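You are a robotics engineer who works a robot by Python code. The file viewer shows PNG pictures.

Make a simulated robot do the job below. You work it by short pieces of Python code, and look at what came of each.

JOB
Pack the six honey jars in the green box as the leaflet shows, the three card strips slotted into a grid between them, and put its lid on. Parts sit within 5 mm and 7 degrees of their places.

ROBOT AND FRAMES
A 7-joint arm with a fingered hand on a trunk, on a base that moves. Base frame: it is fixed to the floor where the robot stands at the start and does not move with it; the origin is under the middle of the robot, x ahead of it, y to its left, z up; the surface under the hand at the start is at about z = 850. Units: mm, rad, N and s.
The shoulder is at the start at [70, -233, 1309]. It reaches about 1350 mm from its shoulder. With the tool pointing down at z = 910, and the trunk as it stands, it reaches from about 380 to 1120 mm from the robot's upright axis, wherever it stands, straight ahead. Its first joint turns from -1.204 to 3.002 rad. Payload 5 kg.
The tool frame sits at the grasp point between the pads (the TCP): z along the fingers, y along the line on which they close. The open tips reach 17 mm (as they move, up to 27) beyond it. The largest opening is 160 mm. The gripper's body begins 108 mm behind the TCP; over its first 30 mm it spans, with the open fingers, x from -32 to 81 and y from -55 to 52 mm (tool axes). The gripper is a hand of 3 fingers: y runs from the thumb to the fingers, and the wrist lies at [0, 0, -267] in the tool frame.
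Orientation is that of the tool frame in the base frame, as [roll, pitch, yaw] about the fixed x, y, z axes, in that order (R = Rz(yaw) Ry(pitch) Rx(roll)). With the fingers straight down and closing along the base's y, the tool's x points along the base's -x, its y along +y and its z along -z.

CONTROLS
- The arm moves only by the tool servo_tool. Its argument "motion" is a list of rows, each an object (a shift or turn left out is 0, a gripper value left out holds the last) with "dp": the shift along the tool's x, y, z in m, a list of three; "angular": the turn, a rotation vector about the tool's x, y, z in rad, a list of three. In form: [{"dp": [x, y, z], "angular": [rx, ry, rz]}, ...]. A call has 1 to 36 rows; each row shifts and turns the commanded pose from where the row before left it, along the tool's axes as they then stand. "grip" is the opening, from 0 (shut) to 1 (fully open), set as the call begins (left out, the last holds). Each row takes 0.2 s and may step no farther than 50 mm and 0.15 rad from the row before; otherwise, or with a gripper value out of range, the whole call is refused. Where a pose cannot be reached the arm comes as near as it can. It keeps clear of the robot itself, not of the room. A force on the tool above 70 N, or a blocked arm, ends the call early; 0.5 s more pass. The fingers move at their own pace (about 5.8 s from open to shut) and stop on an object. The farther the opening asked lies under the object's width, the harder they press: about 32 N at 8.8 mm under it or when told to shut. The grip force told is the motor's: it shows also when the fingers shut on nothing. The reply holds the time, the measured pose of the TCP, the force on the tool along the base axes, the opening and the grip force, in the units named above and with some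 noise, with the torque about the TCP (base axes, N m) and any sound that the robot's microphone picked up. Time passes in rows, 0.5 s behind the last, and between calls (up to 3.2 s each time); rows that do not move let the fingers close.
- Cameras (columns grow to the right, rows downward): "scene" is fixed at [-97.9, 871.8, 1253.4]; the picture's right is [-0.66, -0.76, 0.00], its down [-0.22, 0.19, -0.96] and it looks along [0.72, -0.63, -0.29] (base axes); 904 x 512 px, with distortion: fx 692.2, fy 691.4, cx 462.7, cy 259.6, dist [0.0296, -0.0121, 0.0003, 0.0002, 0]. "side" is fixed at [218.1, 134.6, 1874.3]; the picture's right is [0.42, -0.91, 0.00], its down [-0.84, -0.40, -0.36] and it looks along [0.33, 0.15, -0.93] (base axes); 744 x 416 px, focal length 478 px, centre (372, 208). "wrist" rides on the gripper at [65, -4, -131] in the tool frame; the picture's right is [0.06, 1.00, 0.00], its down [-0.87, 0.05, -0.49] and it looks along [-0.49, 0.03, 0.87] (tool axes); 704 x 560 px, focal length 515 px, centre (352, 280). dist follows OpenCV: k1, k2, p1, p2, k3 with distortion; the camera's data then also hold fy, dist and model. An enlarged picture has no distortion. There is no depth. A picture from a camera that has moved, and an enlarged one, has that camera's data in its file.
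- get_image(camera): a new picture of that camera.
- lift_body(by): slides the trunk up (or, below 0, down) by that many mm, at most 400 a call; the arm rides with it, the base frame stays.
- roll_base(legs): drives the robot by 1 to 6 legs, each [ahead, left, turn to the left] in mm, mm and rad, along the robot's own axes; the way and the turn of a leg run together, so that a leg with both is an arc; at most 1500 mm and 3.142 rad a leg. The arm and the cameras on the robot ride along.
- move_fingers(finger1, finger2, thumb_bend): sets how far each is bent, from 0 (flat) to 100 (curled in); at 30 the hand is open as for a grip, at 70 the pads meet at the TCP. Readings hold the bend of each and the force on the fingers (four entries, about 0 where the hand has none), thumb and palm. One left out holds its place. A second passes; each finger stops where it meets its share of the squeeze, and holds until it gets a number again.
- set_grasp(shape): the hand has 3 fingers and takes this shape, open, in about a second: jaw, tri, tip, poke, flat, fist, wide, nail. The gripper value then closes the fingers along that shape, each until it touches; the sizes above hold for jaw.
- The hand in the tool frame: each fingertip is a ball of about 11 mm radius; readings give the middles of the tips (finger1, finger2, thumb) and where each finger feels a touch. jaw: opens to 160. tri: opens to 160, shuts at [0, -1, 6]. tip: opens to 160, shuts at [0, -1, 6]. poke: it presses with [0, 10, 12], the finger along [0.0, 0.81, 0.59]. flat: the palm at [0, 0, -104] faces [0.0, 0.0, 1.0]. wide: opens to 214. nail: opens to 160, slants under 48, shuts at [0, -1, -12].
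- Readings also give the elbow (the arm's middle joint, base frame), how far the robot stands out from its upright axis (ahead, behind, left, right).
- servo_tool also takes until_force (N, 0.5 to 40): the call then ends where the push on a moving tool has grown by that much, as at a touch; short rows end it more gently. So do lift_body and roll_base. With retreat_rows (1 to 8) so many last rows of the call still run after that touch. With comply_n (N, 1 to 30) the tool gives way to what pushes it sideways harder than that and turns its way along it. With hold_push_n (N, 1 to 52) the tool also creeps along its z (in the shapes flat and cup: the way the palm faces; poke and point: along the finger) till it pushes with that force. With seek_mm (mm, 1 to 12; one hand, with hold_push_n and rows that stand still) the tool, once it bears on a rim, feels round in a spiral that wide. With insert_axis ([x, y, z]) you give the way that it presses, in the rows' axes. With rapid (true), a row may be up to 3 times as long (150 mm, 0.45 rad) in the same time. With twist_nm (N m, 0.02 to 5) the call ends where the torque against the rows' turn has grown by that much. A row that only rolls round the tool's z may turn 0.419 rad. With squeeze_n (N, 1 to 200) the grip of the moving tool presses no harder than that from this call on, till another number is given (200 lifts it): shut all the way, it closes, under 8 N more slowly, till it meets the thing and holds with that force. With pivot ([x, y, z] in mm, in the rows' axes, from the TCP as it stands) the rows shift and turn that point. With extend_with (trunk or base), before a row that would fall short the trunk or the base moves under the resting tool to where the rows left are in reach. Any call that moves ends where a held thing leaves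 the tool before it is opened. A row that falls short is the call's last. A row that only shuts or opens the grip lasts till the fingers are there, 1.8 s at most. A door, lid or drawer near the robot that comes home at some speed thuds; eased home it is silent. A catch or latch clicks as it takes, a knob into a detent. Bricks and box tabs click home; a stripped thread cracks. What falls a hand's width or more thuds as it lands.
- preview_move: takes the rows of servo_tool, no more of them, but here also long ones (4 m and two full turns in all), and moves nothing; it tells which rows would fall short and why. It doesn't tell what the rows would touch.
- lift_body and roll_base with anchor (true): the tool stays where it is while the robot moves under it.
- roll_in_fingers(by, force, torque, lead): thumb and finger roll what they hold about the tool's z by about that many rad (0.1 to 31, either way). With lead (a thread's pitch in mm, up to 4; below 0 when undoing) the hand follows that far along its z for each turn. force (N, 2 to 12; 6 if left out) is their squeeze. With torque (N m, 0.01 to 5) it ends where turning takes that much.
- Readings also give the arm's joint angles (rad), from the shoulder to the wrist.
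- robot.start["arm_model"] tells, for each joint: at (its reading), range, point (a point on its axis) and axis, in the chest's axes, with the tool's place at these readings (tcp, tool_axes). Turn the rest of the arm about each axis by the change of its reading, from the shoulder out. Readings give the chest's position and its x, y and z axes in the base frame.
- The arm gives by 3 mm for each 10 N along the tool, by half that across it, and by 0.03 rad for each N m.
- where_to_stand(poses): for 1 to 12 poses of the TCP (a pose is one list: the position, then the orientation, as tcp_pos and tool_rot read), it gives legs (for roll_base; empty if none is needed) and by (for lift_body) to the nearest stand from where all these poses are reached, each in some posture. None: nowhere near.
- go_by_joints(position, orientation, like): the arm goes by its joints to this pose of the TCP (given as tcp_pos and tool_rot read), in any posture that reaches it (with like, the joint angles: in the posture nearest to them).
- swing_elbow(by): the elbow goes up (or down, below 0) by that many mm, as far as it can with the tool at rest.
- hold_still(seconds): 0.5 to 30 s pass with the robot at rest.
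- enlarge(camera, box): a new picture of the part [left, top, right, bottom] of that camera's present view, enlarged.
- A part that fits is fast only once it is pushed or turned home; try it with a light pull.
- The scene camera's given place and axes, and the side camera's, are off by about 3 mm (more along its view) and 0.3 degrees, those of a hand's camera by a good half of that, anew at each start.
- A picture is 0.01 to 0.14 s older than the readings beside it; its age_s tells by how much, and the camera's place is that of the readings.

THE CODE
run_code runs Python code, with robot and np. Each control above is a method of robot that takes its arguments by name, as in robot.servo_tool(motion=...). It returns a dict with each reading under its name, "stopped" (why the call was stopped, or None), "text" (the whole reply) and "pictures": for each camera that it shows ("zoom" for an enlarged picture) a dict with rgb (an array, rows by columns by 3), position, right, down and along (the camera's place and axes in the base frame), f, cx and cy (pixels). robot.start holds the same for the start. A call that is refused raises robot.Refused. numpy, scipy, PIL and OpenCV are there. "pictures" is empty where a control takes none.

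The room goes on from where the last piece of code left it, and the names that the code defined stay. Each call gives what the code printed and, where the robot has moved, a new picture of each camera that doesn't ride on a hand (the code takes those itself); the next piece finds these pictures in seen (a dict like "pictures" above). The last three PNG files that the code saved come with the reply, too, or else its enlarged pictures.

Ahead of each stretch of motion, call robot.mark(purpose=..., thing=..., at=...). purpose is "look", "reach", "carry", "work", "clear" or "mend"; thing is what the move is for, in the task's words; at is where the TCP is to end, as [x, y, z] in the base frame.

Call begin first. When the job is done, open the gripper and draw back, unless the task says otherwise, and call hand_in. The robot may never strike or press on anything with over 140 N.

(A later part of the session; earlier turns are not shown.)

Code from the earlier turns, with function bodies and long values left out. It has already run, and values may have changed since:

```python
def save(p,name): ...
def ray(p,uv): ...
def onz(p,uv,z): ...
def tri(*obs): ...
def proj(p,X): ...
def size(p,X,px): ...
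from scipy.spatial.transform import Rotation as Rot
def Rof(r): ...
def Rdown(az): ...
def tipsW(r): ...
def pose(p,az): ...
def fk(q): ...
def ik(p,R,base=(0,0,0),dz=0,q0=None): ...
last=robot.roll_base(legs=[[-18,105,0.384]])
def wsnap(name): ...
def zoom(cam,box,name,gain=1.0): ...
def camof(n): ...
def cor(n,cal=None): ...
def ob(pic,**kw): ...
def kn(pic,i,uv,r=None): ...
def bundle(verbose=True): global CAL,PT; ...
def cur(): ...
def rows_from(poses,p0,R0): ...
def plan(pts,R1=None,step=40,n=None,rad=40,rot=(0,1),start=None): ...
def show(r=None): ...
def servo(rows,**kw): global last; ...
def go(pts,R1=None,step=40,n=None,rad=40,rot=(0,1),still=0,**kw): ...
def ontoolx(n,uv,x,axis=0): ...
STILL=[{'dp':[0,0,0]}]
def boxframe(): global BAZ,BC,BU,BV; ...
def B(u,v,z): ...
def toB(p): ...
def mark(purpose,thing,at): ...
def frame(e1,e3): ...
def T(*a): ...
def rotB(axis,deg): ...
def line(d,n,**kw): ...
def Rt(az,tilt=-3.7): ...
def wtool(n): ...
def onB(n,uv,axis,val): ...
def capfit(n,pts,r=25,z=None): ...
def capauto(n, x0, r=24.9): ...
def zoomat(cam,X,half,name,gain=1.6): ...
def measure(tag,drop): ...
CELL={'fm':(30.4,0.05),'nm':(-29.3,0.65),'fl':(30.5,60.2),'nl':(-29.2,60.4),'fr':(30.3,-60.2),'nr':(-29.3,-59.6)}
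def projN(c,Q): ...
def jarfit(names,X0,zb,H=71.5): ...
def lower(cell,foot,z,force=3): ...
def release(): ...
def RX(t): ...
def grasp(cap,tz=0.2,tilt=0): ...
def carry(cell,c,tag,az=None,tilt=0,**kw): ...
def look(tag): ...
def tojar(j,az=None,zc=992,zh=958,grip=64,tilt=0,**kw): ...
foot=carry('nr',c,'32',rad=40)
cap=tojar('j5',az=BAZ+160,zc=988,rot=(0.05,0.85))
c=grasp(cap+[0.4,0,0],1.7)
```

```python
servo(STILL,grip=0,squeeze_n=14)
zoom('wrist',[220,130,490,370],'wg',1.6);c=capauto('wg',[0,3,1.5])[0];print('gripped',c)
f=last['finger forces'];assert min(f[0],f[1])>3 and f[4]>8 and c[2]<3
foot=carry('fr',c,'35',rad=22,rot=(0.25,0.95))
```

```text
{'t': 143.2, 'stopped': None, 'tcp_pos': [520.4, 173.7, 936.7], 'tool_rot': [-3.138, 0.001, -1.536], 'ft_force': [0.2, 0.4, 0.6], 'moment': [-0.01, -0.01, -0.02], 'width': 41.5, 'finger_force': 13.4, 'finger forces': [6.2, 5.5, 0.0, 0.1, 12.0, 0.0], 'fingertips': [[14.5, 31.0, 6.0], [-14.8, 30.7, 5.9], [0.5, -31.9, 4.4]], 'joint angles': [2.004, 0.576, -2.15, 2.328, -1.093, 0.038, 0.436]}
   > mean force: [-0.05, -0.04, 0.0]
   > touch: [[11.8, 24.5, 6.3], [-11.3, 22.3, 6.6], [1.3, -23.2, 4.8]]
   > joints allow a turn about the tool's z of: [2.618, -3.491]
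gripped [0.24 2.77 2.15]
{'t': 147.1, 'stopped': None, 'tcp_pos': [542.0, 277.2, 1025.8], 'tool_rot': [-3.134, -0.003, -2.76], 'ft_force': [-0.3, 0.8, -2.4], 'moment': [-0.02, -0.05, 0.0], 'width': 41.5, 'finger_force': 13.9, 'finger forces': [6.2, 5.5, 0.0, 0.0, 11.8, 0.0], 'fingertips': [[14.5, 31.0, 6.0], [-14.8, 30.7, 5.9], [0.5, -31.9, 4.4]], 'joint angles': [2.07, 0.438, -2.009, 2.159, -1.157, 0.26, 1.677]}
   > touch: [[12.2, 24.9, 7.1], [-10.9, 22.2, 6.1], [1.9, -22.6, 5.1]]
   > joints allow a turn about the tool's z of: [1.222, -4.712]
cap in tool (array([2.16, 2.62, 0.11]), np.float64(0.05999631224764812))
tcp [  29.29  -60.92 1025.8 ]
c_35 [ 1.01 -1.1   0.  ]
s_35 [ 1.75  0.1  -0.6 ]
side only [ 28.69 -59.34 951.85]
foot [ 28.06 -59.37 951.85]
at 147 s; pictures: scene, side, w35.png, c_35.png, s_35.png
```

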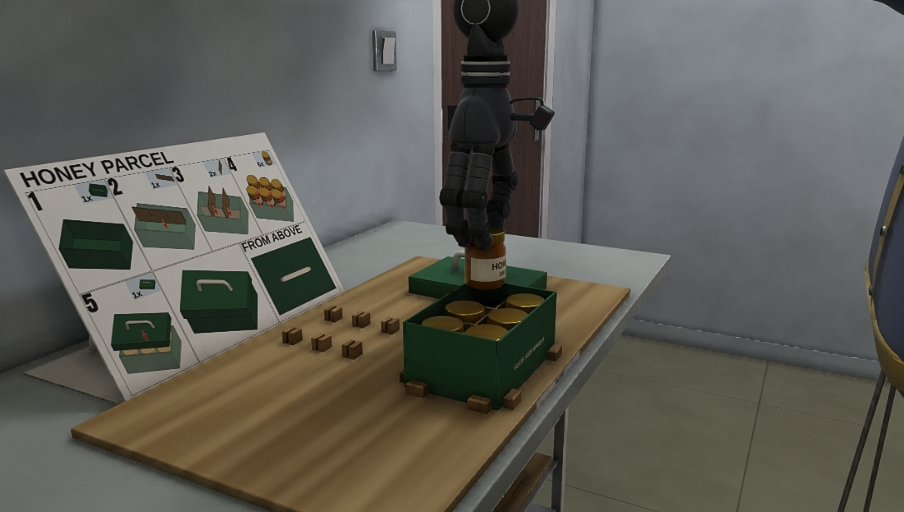

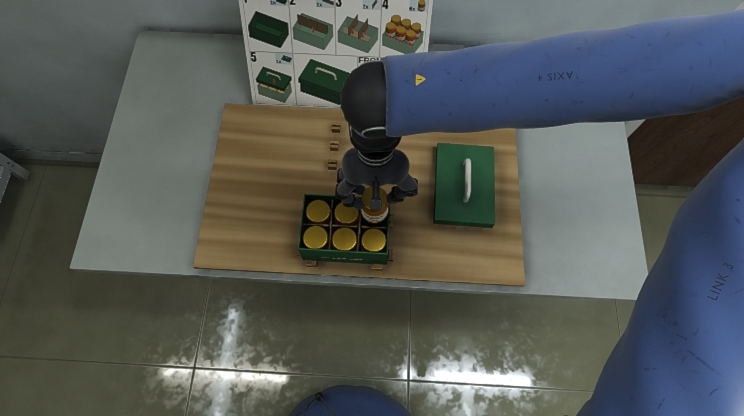

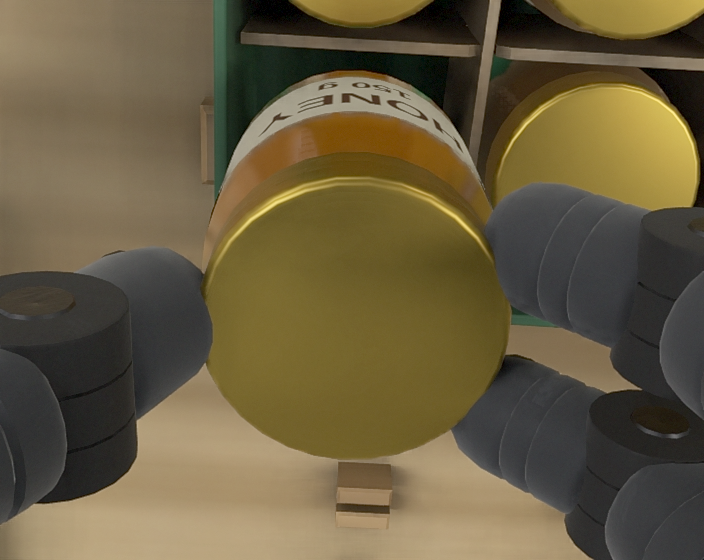

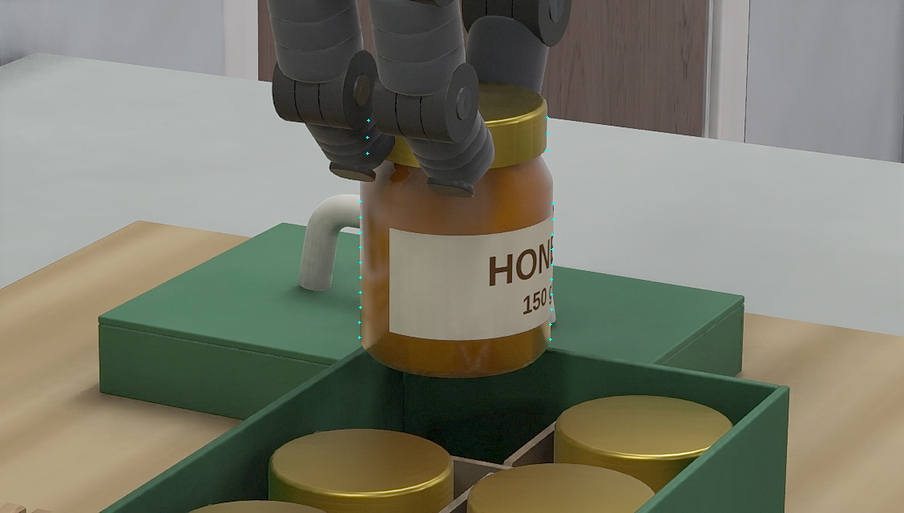

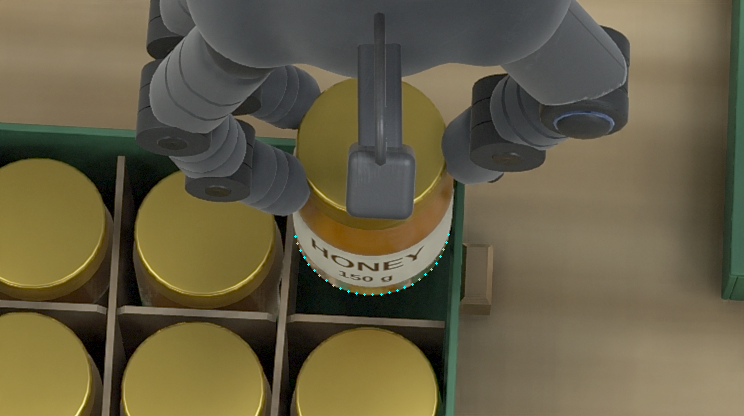

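```python
CELL['fr']=(29.5,-59.7)
lower('fr',foot,963.8)
look('36')
```

```text
{'t': 150.3, 'stopped': None, 'tcp_pos': [544.6, 276.4, 963.2], 'tool_rot': [-3.139, -0.004, -2.757], 'ft_force': [0.5, 0.3, -3.0], 'moment': [0.01, -0.02, -0.02], 'width': 41.5, 'finger_force': 13.8, 'finger forces': [6.2, 5.5, 0.0, 0.0, 12.0, 0.0], 'fingertips': [[14.5, 31.0, 6.0], [-14.8, 30.7, 5.9], [0.5, -31.9, 4.4]], 'joint angles': [1.984, 0.426, -2.051, 2.147, -1.126, 0.159, 1.663]}
   > touch: [[12.2, 24.2, 7.0], [-10.8, 22.1, 4.8], [0.5, -23.6, 5.1]]
   > joints allow a turn about the tool's z of: [1.396, -4.712]
[ 31.41 -62.63 963.2 ]
at 150 s; pictures: scene, side, w36.png, c_36.png, s_36.png
```

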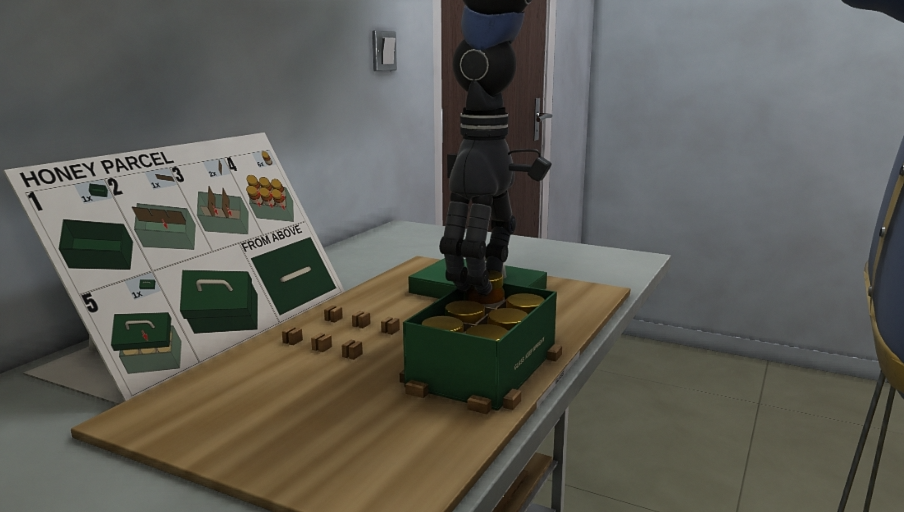

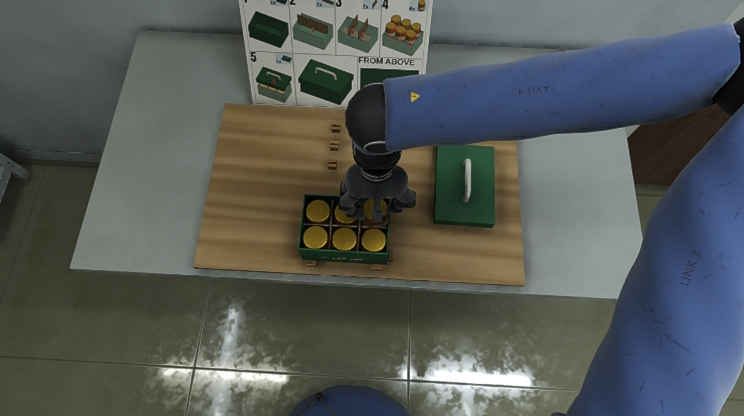

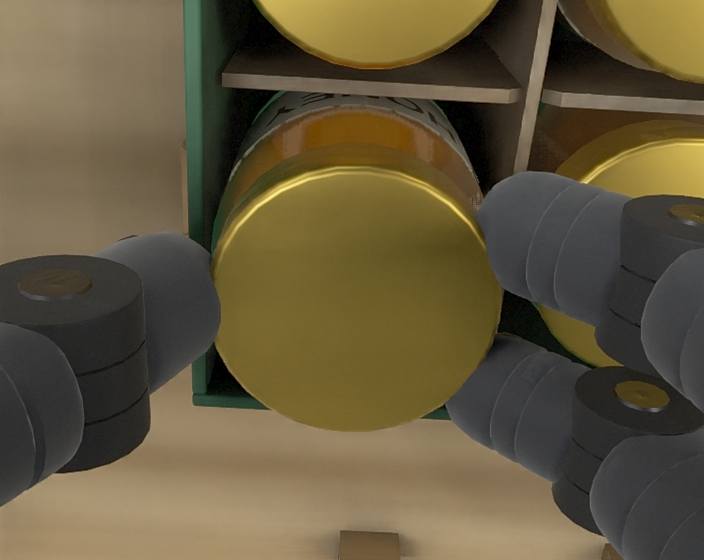

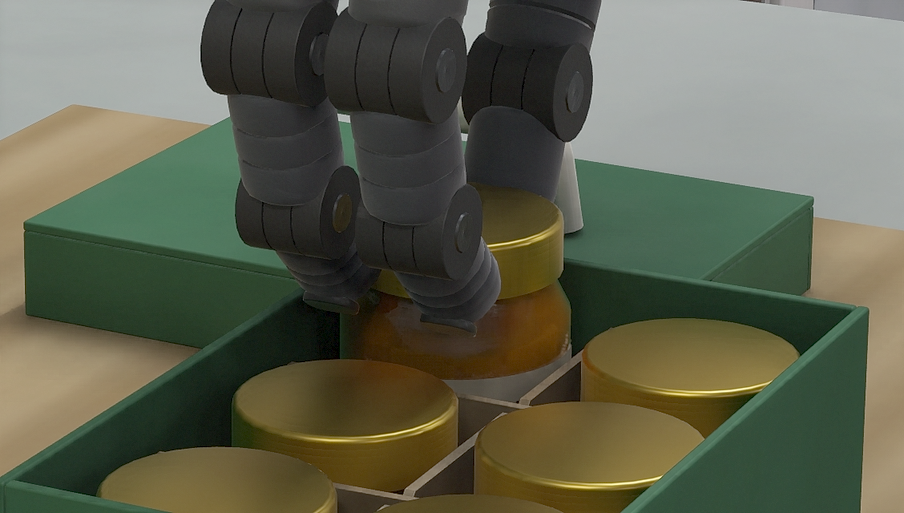

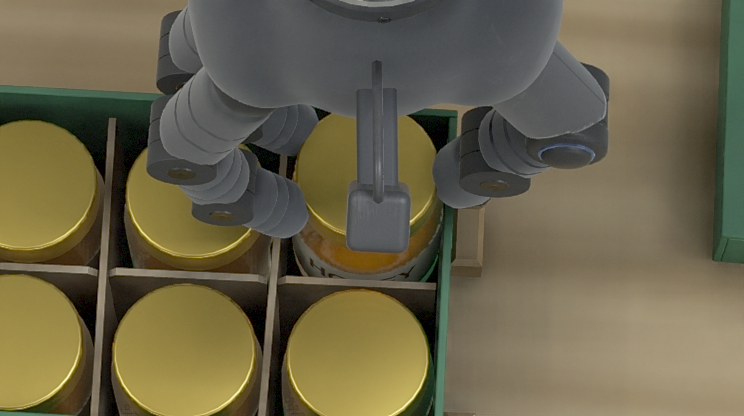

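```python
release()
a=T('s_lid',(239,32),'c_36',(24,223));b=T('s_lid',(471.5,48.5),'c_35',(282,222.5));c_=T('s_lid',(475.5,367),'c_36',(813,196));print(a,b,c_)
zl=np.mean([a[0][2],b[0][2],c_[0][2]])
Lq=[onB('s_lid',uv,2,zl) for uv in [(239,32),(471.5,48.5),(475.5,367),(227.5,349)]]
print(Lq,[np.linalg.norm(Lq[i]-Lq[(i+1)%4]) for i in range(4)]);LC=sum(Lq)/4
d=Lq[0]+Lq[1]-Lq[2]-Lq[3];laz=np.degrees(np.arctan2(d[1],d[0]));print(LC,laz)
h1=T('s_lid',(364,120),'c_lid',(230,122));h2=T('s_lid',(364,222),'c_lid',(365,142));print(h1,h2,'skirt bottom',onB('c_36',(25,314),1,a[0][1]))
zh=(h1[0][2]+h2[0][2])/2
g=B(LC[0],LC[1]+0.6,zh+5.6);RL=Rt(BAZ+90+laz,-2.4)
mark('reach','lid',g)
p,R=cur()
go([[p[0],p[1],990],[g[0],g[1],990],[g[0],g[1],953]],RL,step=28,rad=22,grip=30/160)
print(toB(last['tcp_pos']),toB(g))
wsnap('w37')
zoom('side',[292,190,400,265],'s_37',1.8)
zoom('scene',[400,270,565,350],'c_37',1.6)
```

```text
{'t': 151.4, 'stopped': None, 'tcp_pos': [544.5, 278.5, 964.1], 'tool_rot': [-3.139, -0.004, -2.757], 'ft_force': [-0.9, -0.2, 0.9], 'moment': [0.01, -0.04, -0.01], 'width': 49.7, 'finger_force': 0.0, 'finger forces': [0.0, 0.1, 0.0, 0.0, 0.0, 0.0], 'fingertips': [[15.1, 34.2, 5.3], [-15.0, 34.6, 5.5], [-0.2, -35.7, 4.0]], 'joint angles': [1.984, 0.424, -2.051, 2.145, -1.126, 0.159, 1.663]}
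   > mean force: [-0.09, -0.11, -1.01]
   > joints allow a turn about the tool's z of: [1.396, -4.712]
(array([ 230.84, -196.79,  890.68]), [0.0, 0.0]) (array([ 227.58, -328.27,  890.55]), [0.1, 0.1]) (array([  36.09, -323.2 ,  891.13]), [0.3, 0.3])
[array([ 230.8 , -196.77,  890.78]), array([ 227.31, -328.23,  890.78]), array([  35.87, -323.34,  890.78]), array([  38.87, -191.76,  890.78])] [np.float64(131.50843504957183), np.float64(191.50127495716532), np.float64(131.60977403272983), np.float64(191.9982404435267)]
[ 133.22 -260.02  890.78] -1.4804112986245976
(array([ 162.31, -260.71,  922.48]), [0.5, 0.5]) (array([ 103.31, -259.41,  922.59]), [0.7, 0.7]) skirt bottom [ 231.17 -196.79  862.71]
{'t': 154.5, 'stopped': None, 'tcp_pos': [713.1, 130.3, 952.1], 'tool_rot': [3.099, 0.001, -2.782], 'ft_force': [-0.1, -0.1, 0.4], 'moment': [-0.01, 0.02, 0.02], 'width': 29.0, 'finger_force': 0.1, 'finger forces': [0.1, 0.1, 0.0, 0.0, 0.0, 0.1], 'fingertips': [[14.4, 24.5, 6.7], [-14.5, 25.9, 6.9], [0.4, -27.3, 5.2]], 'joint angles': [2.019, 0.731, -2.204, 1.977, -1.11, 0.188, 1.21]}
   > joints allow a turn about the tool's z of: [1.745, -4.189]
[ 133.25 -261.04  952.1 ] [ 133.22 -259.42  928.14]
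at 154 s; pictures: scene, side, w37.png, s_37.png, c_37.png
```

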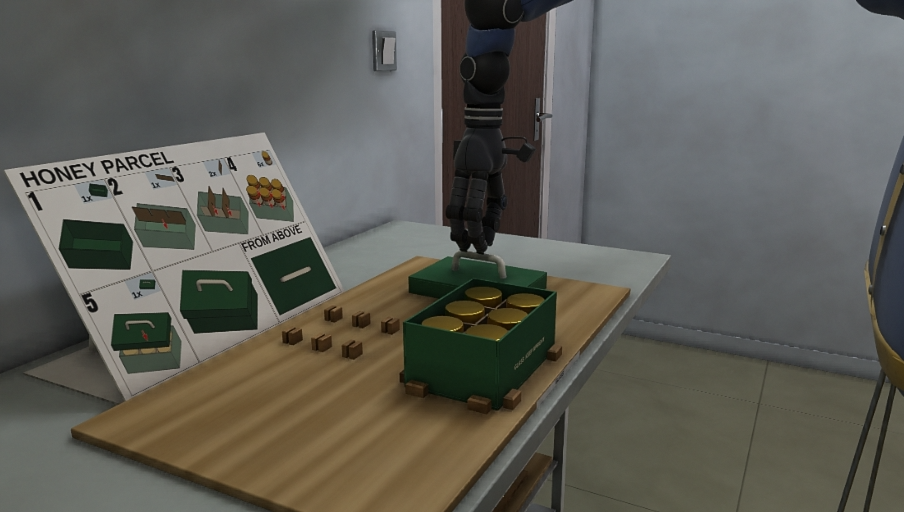

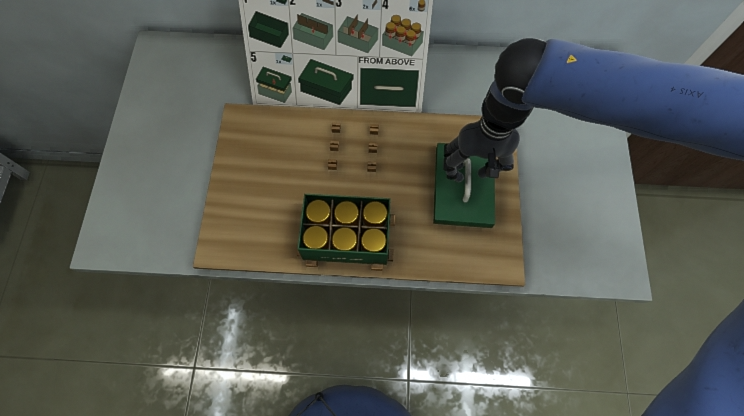

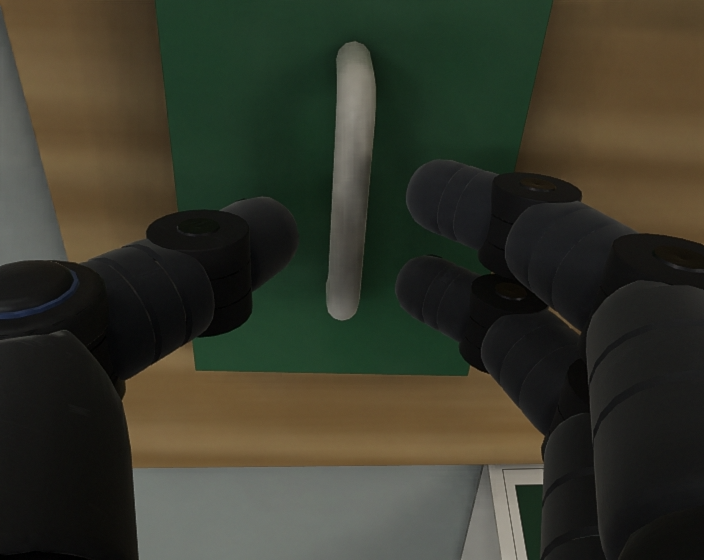

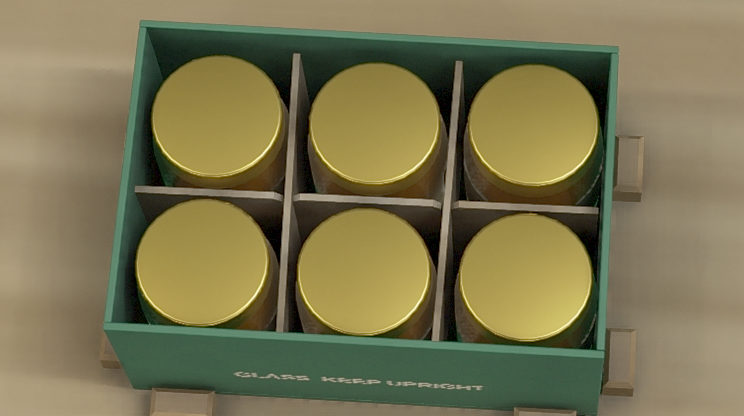

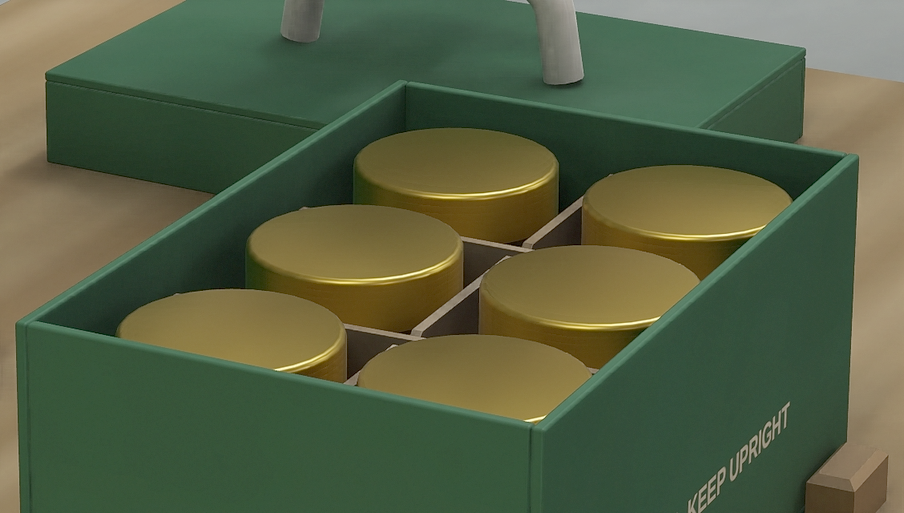

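```python
rim=[T('s_37',(141,19.5),'c_37',(15,321))[0],T('s_37',(619,46),'c_37',(403,80))[0],T('s_37',(604,357),'c_37',(859,154))[0],T('s_37',(103.5,328),'c_37',(541,429))[0]]
RC=sum(rim)/4;d=rim[0]+rim[3]-rim[1]-rim[2];ryaw=np.arctan2(-d[0],d[1]);print(rim,RC,np.degrees(ryaw))
def inbox(p): q=Rot.from_euler('z',-ryaw).apply(p-RC);q[2]=p[2];return q
for n,s,c in [('fl',(217.5,116.5),(232,333)),('fm',(375,123),(354.5,243)),('fr',(533.5,125),(456,163)),('nl',(203,262),(475,382)),('nm',(364.5,272),(590,286)),('nr',(526,277),(687,202))]:
    x,e=T('s_37',s,'c_37',c);print(n,inbox(x),e)
print('strips',[inbox(onB('s_37',uv,2,933.3)) for uv in [(135,189),(598,210),(296.5,54),(280,330),(459,61),(436,338)]])
w=wtool('w37');print('handle',[onz(w,uv,30) for uv in [(355.3,110),(351,180),(345.5,270)]])
print('lid far corners',onz(w,(196,371),58.5),onz(w,(467,376),64))
zoom('scene',[440,215,530,285],'c_37h',1.7)
for t in tipsW(last):print(proj(cor('c_37h'),t))
```

```text
[array([ 62.15,  91.17, 947.39]), array([ 60.84, -91.57, 946.71]), array([-61.04, -91.02, 946.89]), array([-60.1 ,  91.86, 947.53])] [  0.46   0.11 947.13] -0.35285316973164577
fl [ 26.42  59.41 939.53] [0.1, 0.1]
fm [ 27.44  -0.44 939.56] [0.1, 0.1]
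fr [ 30.46 -60.42 939.21] [0.2, 0.2]
nl [-31.33  58.93 939.35] [0.2, 0.2]
nm [-31.31  -1.23 939.45] [0.4, 0.4]
nr [-29.71 -61.19 939.25] [0.3, 0.3]
strips [array([ -2.42,  88.42, 933.3 ]), array([ -0.17, -86.63, 933.3 ]), array([ 56.14,  32.52, 933.3 ]), array([-54.15,  28.54, 933.3 ]), array([ 57.03, -30.18, 933.3 ]), array([-53.7 , -29.35, 933.3 ])]
handle [array([32.82,  0.62, 30.  ]), array([10.34,  0.62, 30.  ]), array([-23.66,   0.63,  30.  ])]
lid far corners [-98.77 -67.51  58.5 ] [-98.52  64.71  64.  ]
[415.73 232.91]
[296.06 217.57]
[463.63 172.41]
at 154 s; pictures: c_37h.png
```

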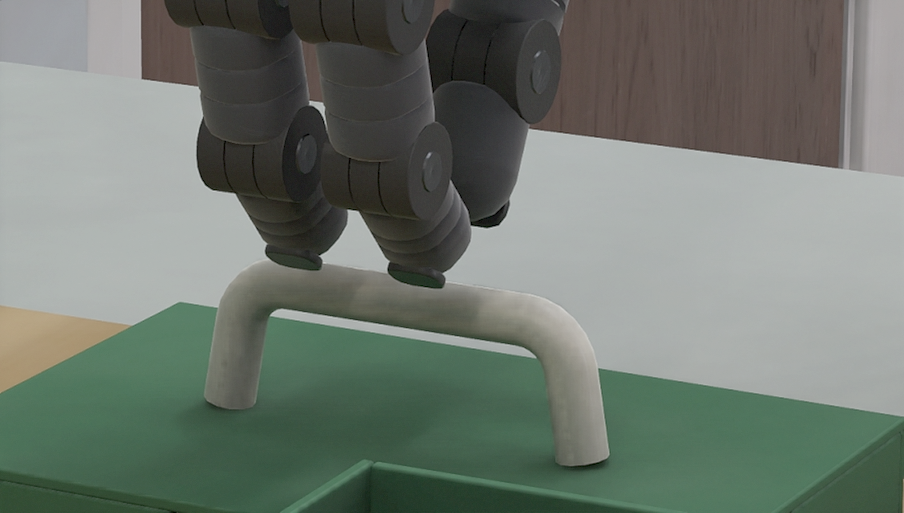

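```python
p,R=cur()
go([p+R@np.array([-2.5,0,25.6])],n=4,grip=22/160)
servo(STILL*2,grip=0,squeeze_n=25)
wsnap('w38')
zoom('scene',[440,215,530,285],'c_38h',1.7)
```

```text
{'t': 155.7, 'stopped': None, 'tcp_pos': [714.2, 131.5, 927.9], 'tool_rot': [3.099, 0.001, -2.782], 'ft_force': [-1.0, -0.2, -0.6], 'moment': [0.01, 0.01, -0.01], 'width': 22.5, 'finger_force': 0.0, 'finger forces': [0.1, 0.0, 0.0, 0.1, 0.0, 0.1], 'fingertips': [[15.3, 21.7, 6.2], [-15.7, 21.3, 6.4], [-0.5, -23.0, 5.5]], 'joint angles': [1.981, 0.726, -2.208, 1.965, -1.093, 0.159, 1.204]}
   > joints allow a turn about the tool's z of: [1.745, -4.189]
{'t': 157.0, 'stopped': None, 'tcp_pos': [715.3, 132.7, 925.8], 'tool_rot': [3.099, 0.001, -2.782], 'ft_force': [-0.5, -0.4, 0.1], 'moment': [0.02, -0.02, -0.02], 'width': 8.8, 'finger_force': 25.0, 'finger forces': [10.6, 11.3, 0.0, 0.0, 22.0, 0.1], 'fingertips': [[15.1, 14.1, 5.5], [-14.6, 13.6, 5.8], [0.7, -13.8, 4.1]], 'joint angles': [1.979, 0.726, -2.208, 1.963, -1.093, 0.159, 1.203]}
   > mean force: [-0.28, 0.42, 0.06]
   > touch: [[14.6, 7.0, 5.0], [-14.9, 6.4, 5.5], [0.0, -5.2, 3.6]]
   > joints allow a turn about the tool's z of: [1.745, -4.189]
at 157 s; pictures: scene, side, w38.png, c_38h.png
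```

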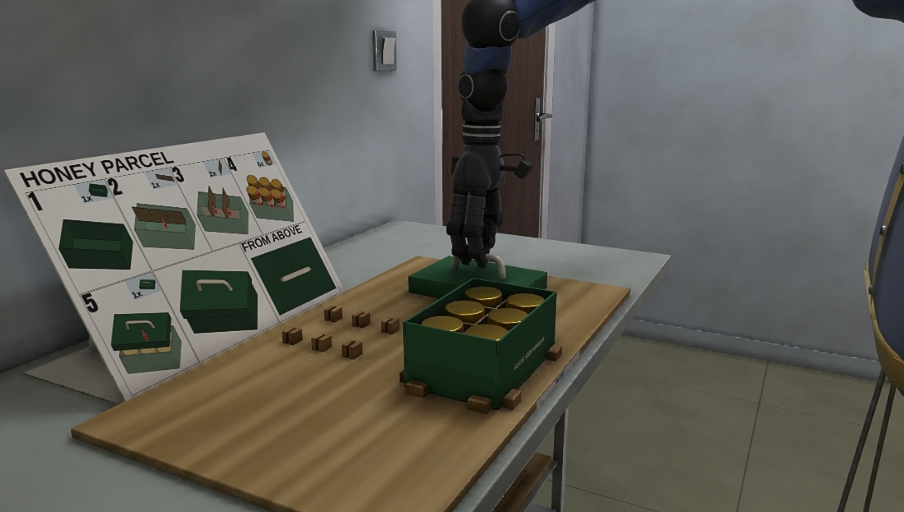

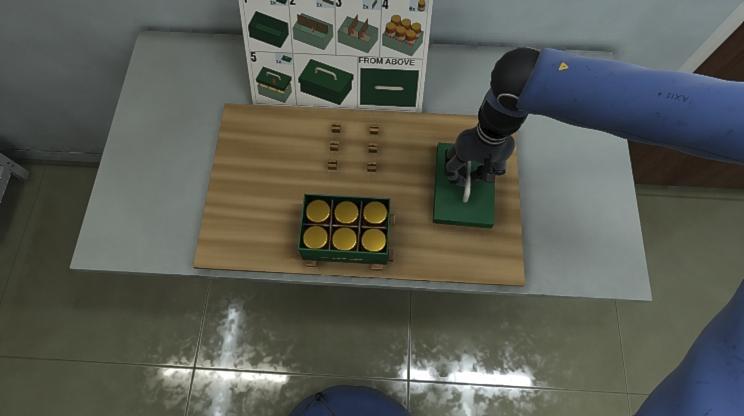

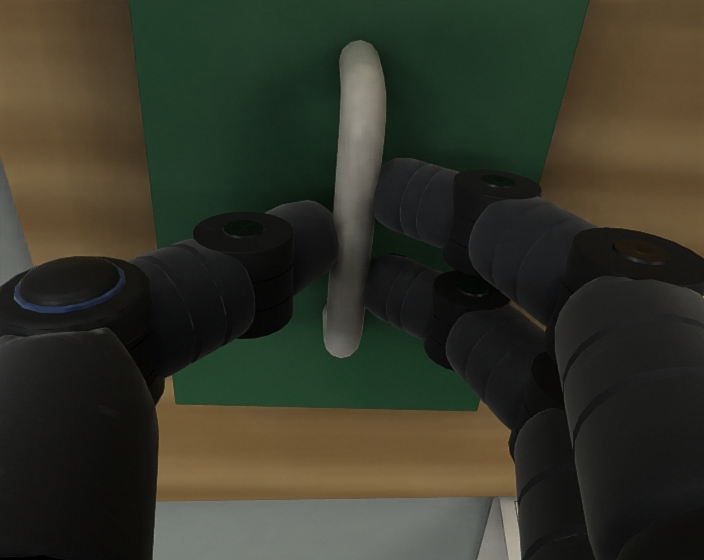

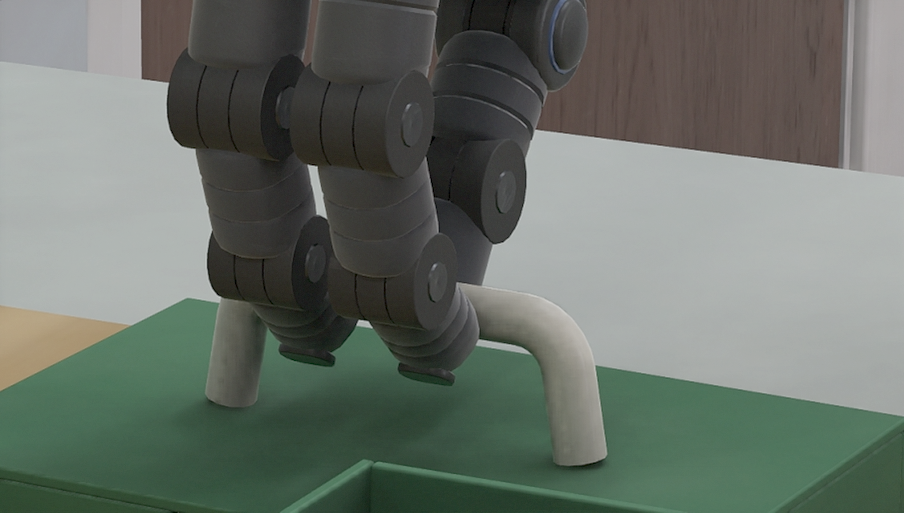

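```python
p,R=cur();t=B(RC[0]+0.4,RC[1],1019)
mark('carry','lid',[t[0],t[1],986])
go([[p[0],p[1],1045],[t[0],t[1],1045],t],Rt(BAZ+180+0.4,-2.4),step=26,rad=45,rot=(0.2,0.93),still=1)
print(toB(last['tcp_pos']))
wsnap('w39')
zoom('side',[285,180,405,268],'s_39',1.8)
zoom('scene',[392,245,572,355],'c_39',1.6)
```

```text
{'t': 161.3, 'stopped': None, 'tcp_pos': [493.6, 324.5, 1019.3], 'tool_rot': [3.095, -0.008, -1.189], 'ft_force': [-0.1, -0.5, -1.5], 'moment': [-0.02, 0.0, -0.02], 'width': 8.8, 'finger_force': 25.5, 'finger forces': [10.9, 11.6, 0.0, 0.1, 22.5, 0.0], 'fingertips': [[15.1, 14.1, 5.5], [-14.6, 13.6, 5.8], [0.7, -13.8, 4.1]], 'joint angles': [2.115, 0.302, -2.053, 2.149, -1.037, 0.319, 0.227]}
   > touch: [[15.3, 7.3, 5.2], [-14.9, 5.6, 5.4], [0.7, -5.6, 3.8]]
   > joints allow a turn about the tool's z of: [2.793, -3.316]
[   2.03    1.02 1019.3 ]
at 161 s; pictures: scene, side, w39.png, s_39.png, c_39.png
```

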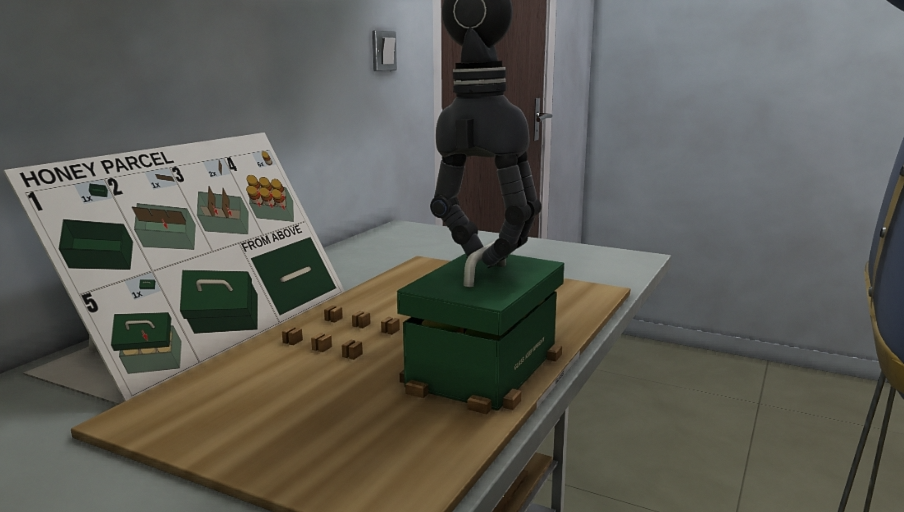

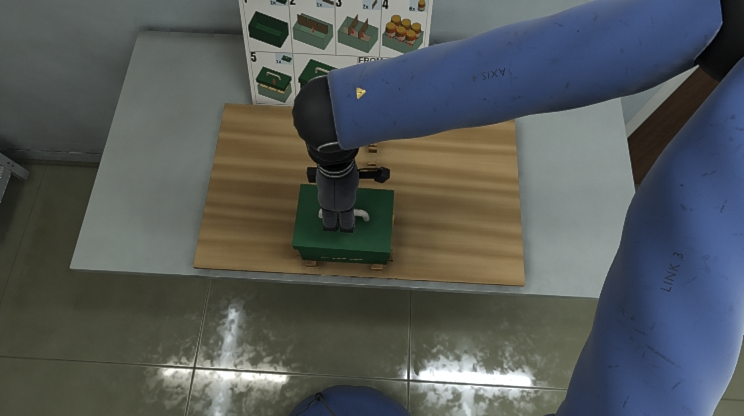

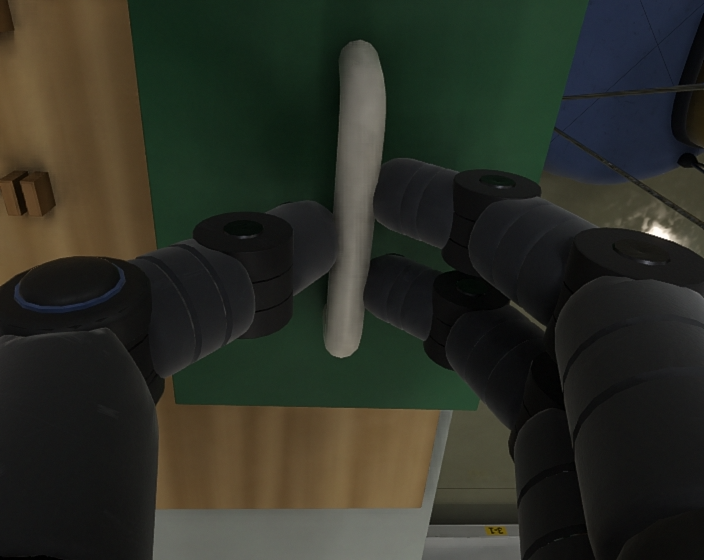

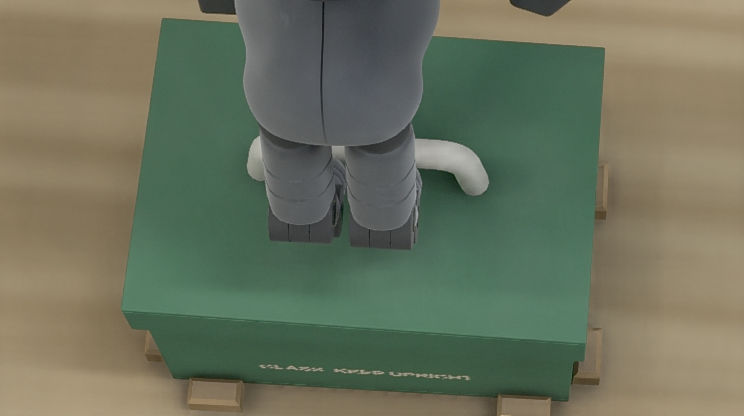

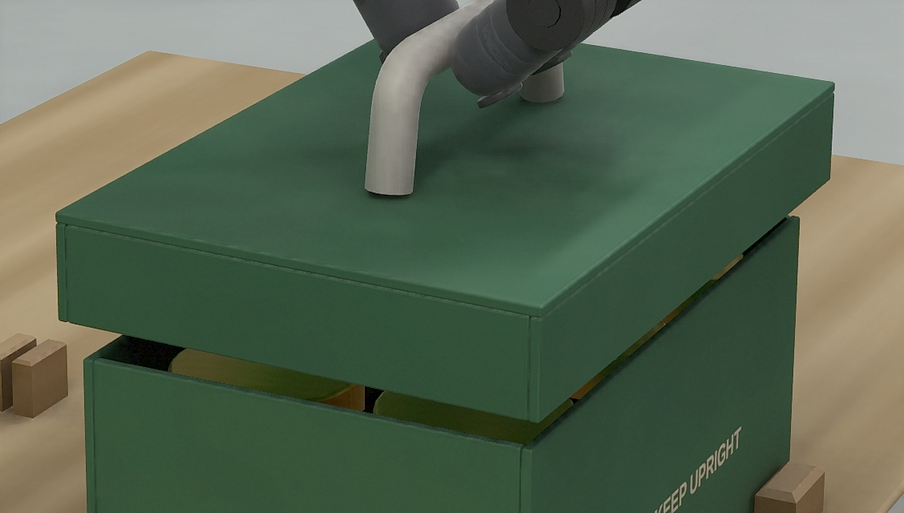

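```python
a=T('s_39',(162,18),'c_39',(55,213));b=T('s_39',(121,310.5),'c_39',(541,309));c_=T('s_39',(587,343.5),'c_39',(835,83));print(a,b,c_)
fr=onB('s_39',(605,47.5),2,a[0][2]+c_[0][2]-b[0][2]);fl,nl,nr=a[0],b[0],c_[0]
LC2=(fl+fr+nl+nr)/4;ev=fl+nl-fr-nr;eu=fl+fr-nl-nr
print(fr,LC2,np.linalg.norm(ev)/2,np.linalg.norm(eu)/2,'yaw',np.degrees(np.arctan2(-ev[0],ev[1])),np.degrees(np.arctan2(eu[1],eu[0])),'slope v,u',np.degrees(ev[2]/ev[1]),np.degrees(eu[2]/eu[0]))
print('rim now',onB('c_39',(84,358),2,947.4),onB('c_39',(800,216),2,946.9),onB('c_39',(531,448),2,947.5))
```

```text
(array([ 67.25,  94.24, 985.88]), [0.0, 0.0]) (array([-64.39,  96.91, 985.13]), [0.2, 0.2]) (array([-68.15, -95.36, 985.82]), [0.2, 0.2])
[ 63.47 -97.65 986.57] [ -0.46  -0.46 985.85] 192.11641067520924 131.6544834801153 yaw -1.1246220252152166 -1.078677578010406 slope v,u -0.205236707575139 0.3264558786113542
rim now [ 61.96  91.03 947.4 ] [-60.99 -91.12 946.9 ] [-59.65  90.66 947.5 ]
at 161 s; pictures: none, as the robot has not moved
```

```python
p,R=cur()
dR=rotB([0,0,1],0.75)@rotB(BU,0.4)@rotB(BV,0.4);c0=B(LC2[0]+0.15,LC2[1]-0.1,958)
q=B(RC[0],RC[1],958)+dR@(p-c0);R1=dR@R
rows=plan([q-[0,0,5],q-[0,0,32]],R1,n=11,rot=(0,0.2),rad=2)
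rows+=[{'dp':[float(x) for x in R1.T@np.array([0,0,-0.0012])]}]*7
servo(rows,until_force=4)
print(toB(last['tcp_pos']),p[2]-last['tcp_pos'][2])
zoom('side',[285,180,405,268],'s_40',1.8)
zoom('scene',[392,265,572,375],'c_40',1.6)
```

```text
{'t': 165.3, 'stopped': "stopped in row 17: the force on the tool changed by as much as was asked; the commanded pose now lies on the row's line, as far along as the tool got", 'tcp_pos': [492.9, 324.7, 983.8], 'tool_rot': [3.088, 0.005, -1.171], 'ft_force': [-1.1, -0.5, 0.0], 'moment': [0.02, -0.04, 0.01], 'width': 8.8, 'finger_force': 24.5, 'finger forces': [11.1, 11.8, 0.0, 0.0, 22.7, 0.1], 'fingertips': [[15.1, 14.1, 5.5], [-14.6, 13.6, 5.8], [0.7, -13.8, 4.1]], 'joint angles': [2.059, 0.298, -2.075, 2.14, -1.021, 0.26, 0.199]}
   > touch: [[14.7, 7.1, 4.9], [-14.7, 6.7, 4.8], [0.0, -6.5, 3.7]]
   > joints allow a turn about the tool's z of: [2.793, -3.316]
   > stopped in row 17: the force on the tool changed by as much as was asked; the commanded pose now lies on the row's line, as far along as the tool got
[  1.46   1.47 983.8 ] 35.5
at 165 s; pictures: scene, side, s_40.png, c_40.png
```

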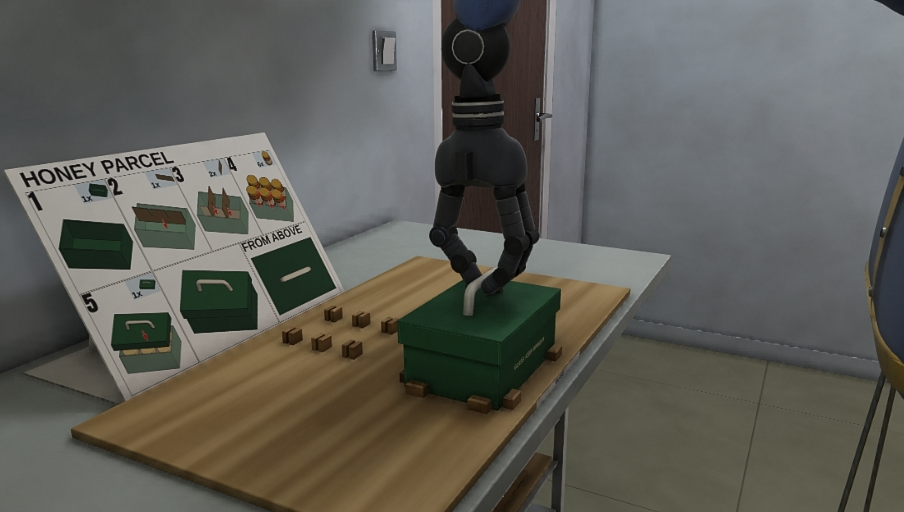

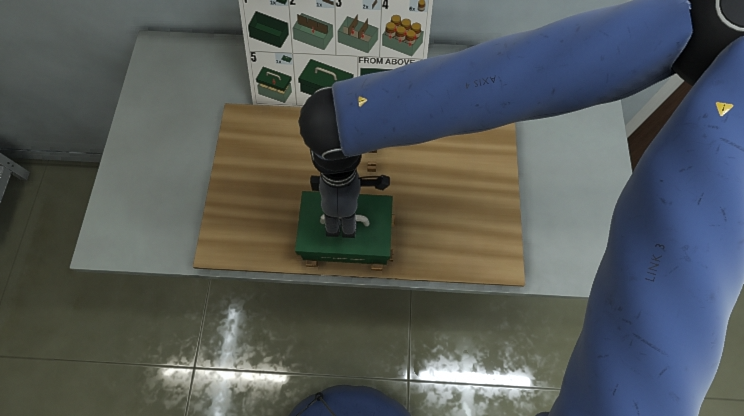

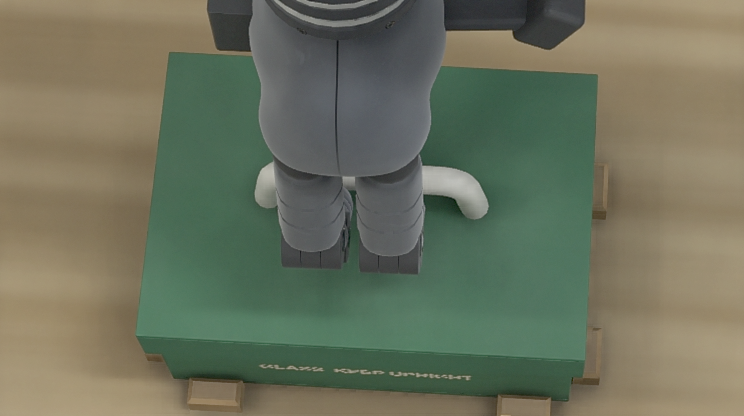

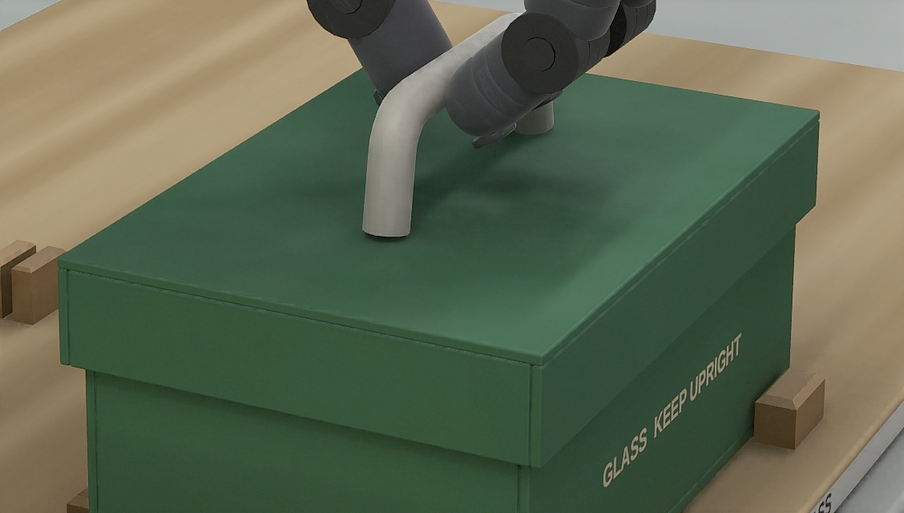

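```python
a=T('s_40',(169.5,52),'c_40',(58,259));b=T('s_40',(136,335),'c_40',(542,358));c_=T('s_40',(586,360),'c_40',(820,112));print(a,b,c_,(a[0]+c_[0])/2)
p,R=cur();mark('work','lid',p-[0,0,1])
line([0,0,-7],7,until_force=15)
zoom('scene',[392,265,572,375],'c_41',1.6)
```

```text
(array([ 66.48,  95.89, 949.9 ]), [0.1, 0.1]) (array([-64.79,  96.04, 949.84]), [0.0, 0.0]) (array([-65.05, -96.05, 949.13]), [0.1, 0.1]) [  0.72  -0.08 949.51]
{'t': 167.0, 'stopped': None, 'tcp_pos': [494.6, 324.9, 981.1], 'tool_rot': [3.089, 0.006, -1.17], 'ft_force': [0.1, 0.7, 13.4], 'moment': [0.0, 0.0, -0.02], 'width': 9.0, 'finger_force': 25.4, 'finger forces': [12.6, 12.2, 0.0, 0.1, 24.4, 0.0], 'fingertips': [[14.6, 13.6, 5.6], [-14.6, 13.6, 5.8], [0.7, -13.8, 4.1]], 'joint angles': [2.054, 0.297, -2.077, 2.136, -1.021, 0.255, 0.195]}
   > touch: [[15.1, 6.9, 4.4], [-15.2, 6.3, 4.2], [0.2, -5.7, 3.5]]
   > joints allow a turn about the tool's z of: [2.793, -3.316]
at 167 s; pictures: scene, side, c_41.png
```

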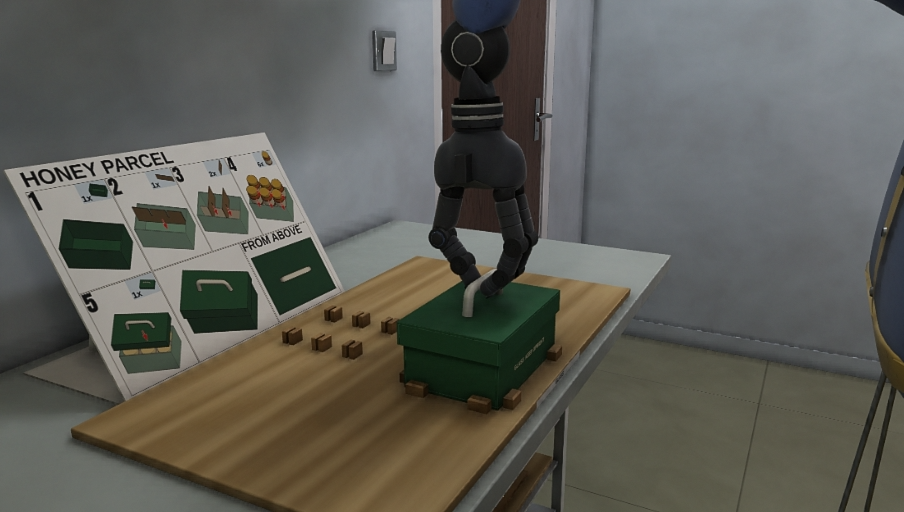

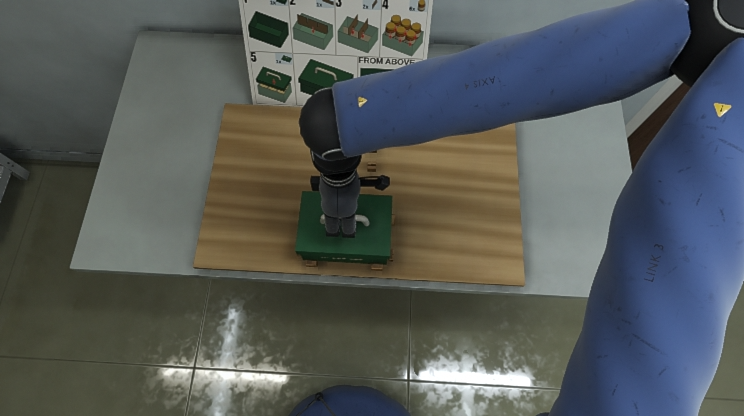

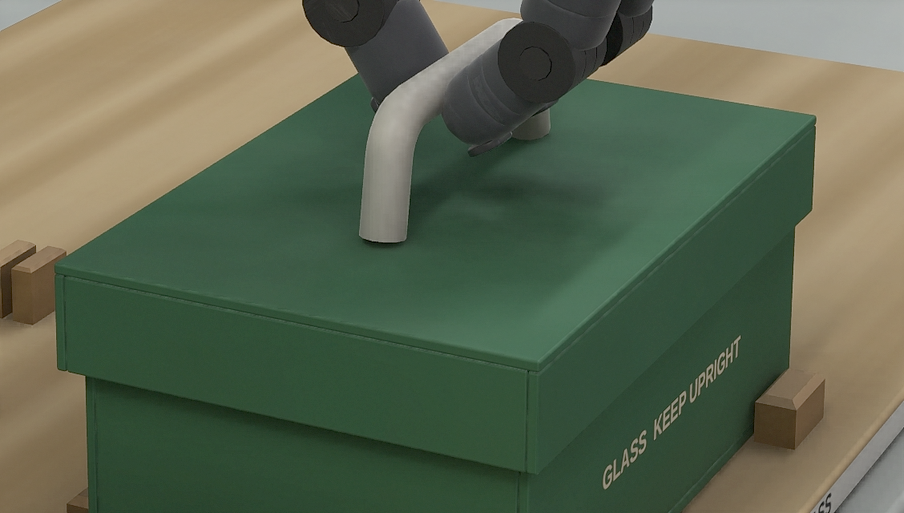

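```python
p,R=cur();end=B(20,-90,1120)
mark('clear','lid',end)
line([0,0,5],2)
servo(STILL*2,grip=30/160)
p,R=cur()
go([[p[0],p[1],1060],end],step=30,rad=40,grip=70/160)
zoom('side',[285,180,405,268],'s_42',1.8)
zoom('scene',[392,265,572,375],'c_42',1.6)
```

```text
{'t': 167.6, 'stopped': None, 'tcp_pos': [494.0, 324.0, 982.9], 'tool_rot': [3.089, 0.006, -1.171], 'ft_force': [-0.6, 0.4, 4.0], 'moment': [0.02, 0.0, -0.04], 'width': 8.4, 'finger_force': 24.5, 'finger forces': [12.4, 12.2, 0.1, 0.0, 24.4, 0.0], 'fingertips': [[14.6, 13.6, 5.6], [-14.6, 13.6, 5.8], [0.7, -13.8, 4.1]], 'joint angles': [2.056, 0.298, -2.073, 2.138, -1.023, 0.258, 0.195]}
   > touch: [[15.2, 6.8, 3.7], [-15.0, 6.8, 5.0], [-0.5, -5.3, 3.9]]
   > joints allow a turn about the tool's z of: [2.793, -3.316]
{'t': 170.2, 'stopped': None, 'tcp_pos': [494.6, 323.5, 982.9], 'tool_rot': [3.09, 0.006, -1.17], 'ft_force': [0.4, 0.3, -0.6], 'moment': [-0.01, 0.02, 0.0], 'width': 29.8, 'finger_force': 0.1, 'finger forces': [0.0, 0.0, 0.1, 0.0, 0.0, 0.0], 'fingertips': [[15.6, 25.1, 6.0], [-14.8, 24.4, 5.8], [0.6, -26.3, 5.3]], 'joint angles': [2.056, 0.3, -2.073, 2.14, -1.025, 0.258, 0.195]}
   > mean force: [0.21, 0.08, 1.18]
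   > joints allow a turn about the tool's z of: [2.793, -3.316]
{'t': 172.2, 'stopped': None, 'tcp_pos': [542.5, 249.0, 1118.6], 'tool_rot': [3.091, 0.008, -1.171], 'ft_force': [0.2, 0.4, -0.1], 'moment': [0.02, -0.01, 0.01], 'width': 69.1, 'finger_force': 0.1, 'finger forces': [0.0, 0.1, 0.0, 0.0, 0.1, 0.1], 'fingertips': [[14.6, 44.5, 4.7], [-15.1, 45.8, 5.6], [0.4, -46.5, 4.6]], 'joint angles': [2.262, 0.49, -2.046, 2.166, -1.124, 0.48, 0.042]}
   > joints allow a turn about the tool's z of: [2.967, -3.142]
at 172 s; pictures: scene, side, s_42.png, c_42.png
```

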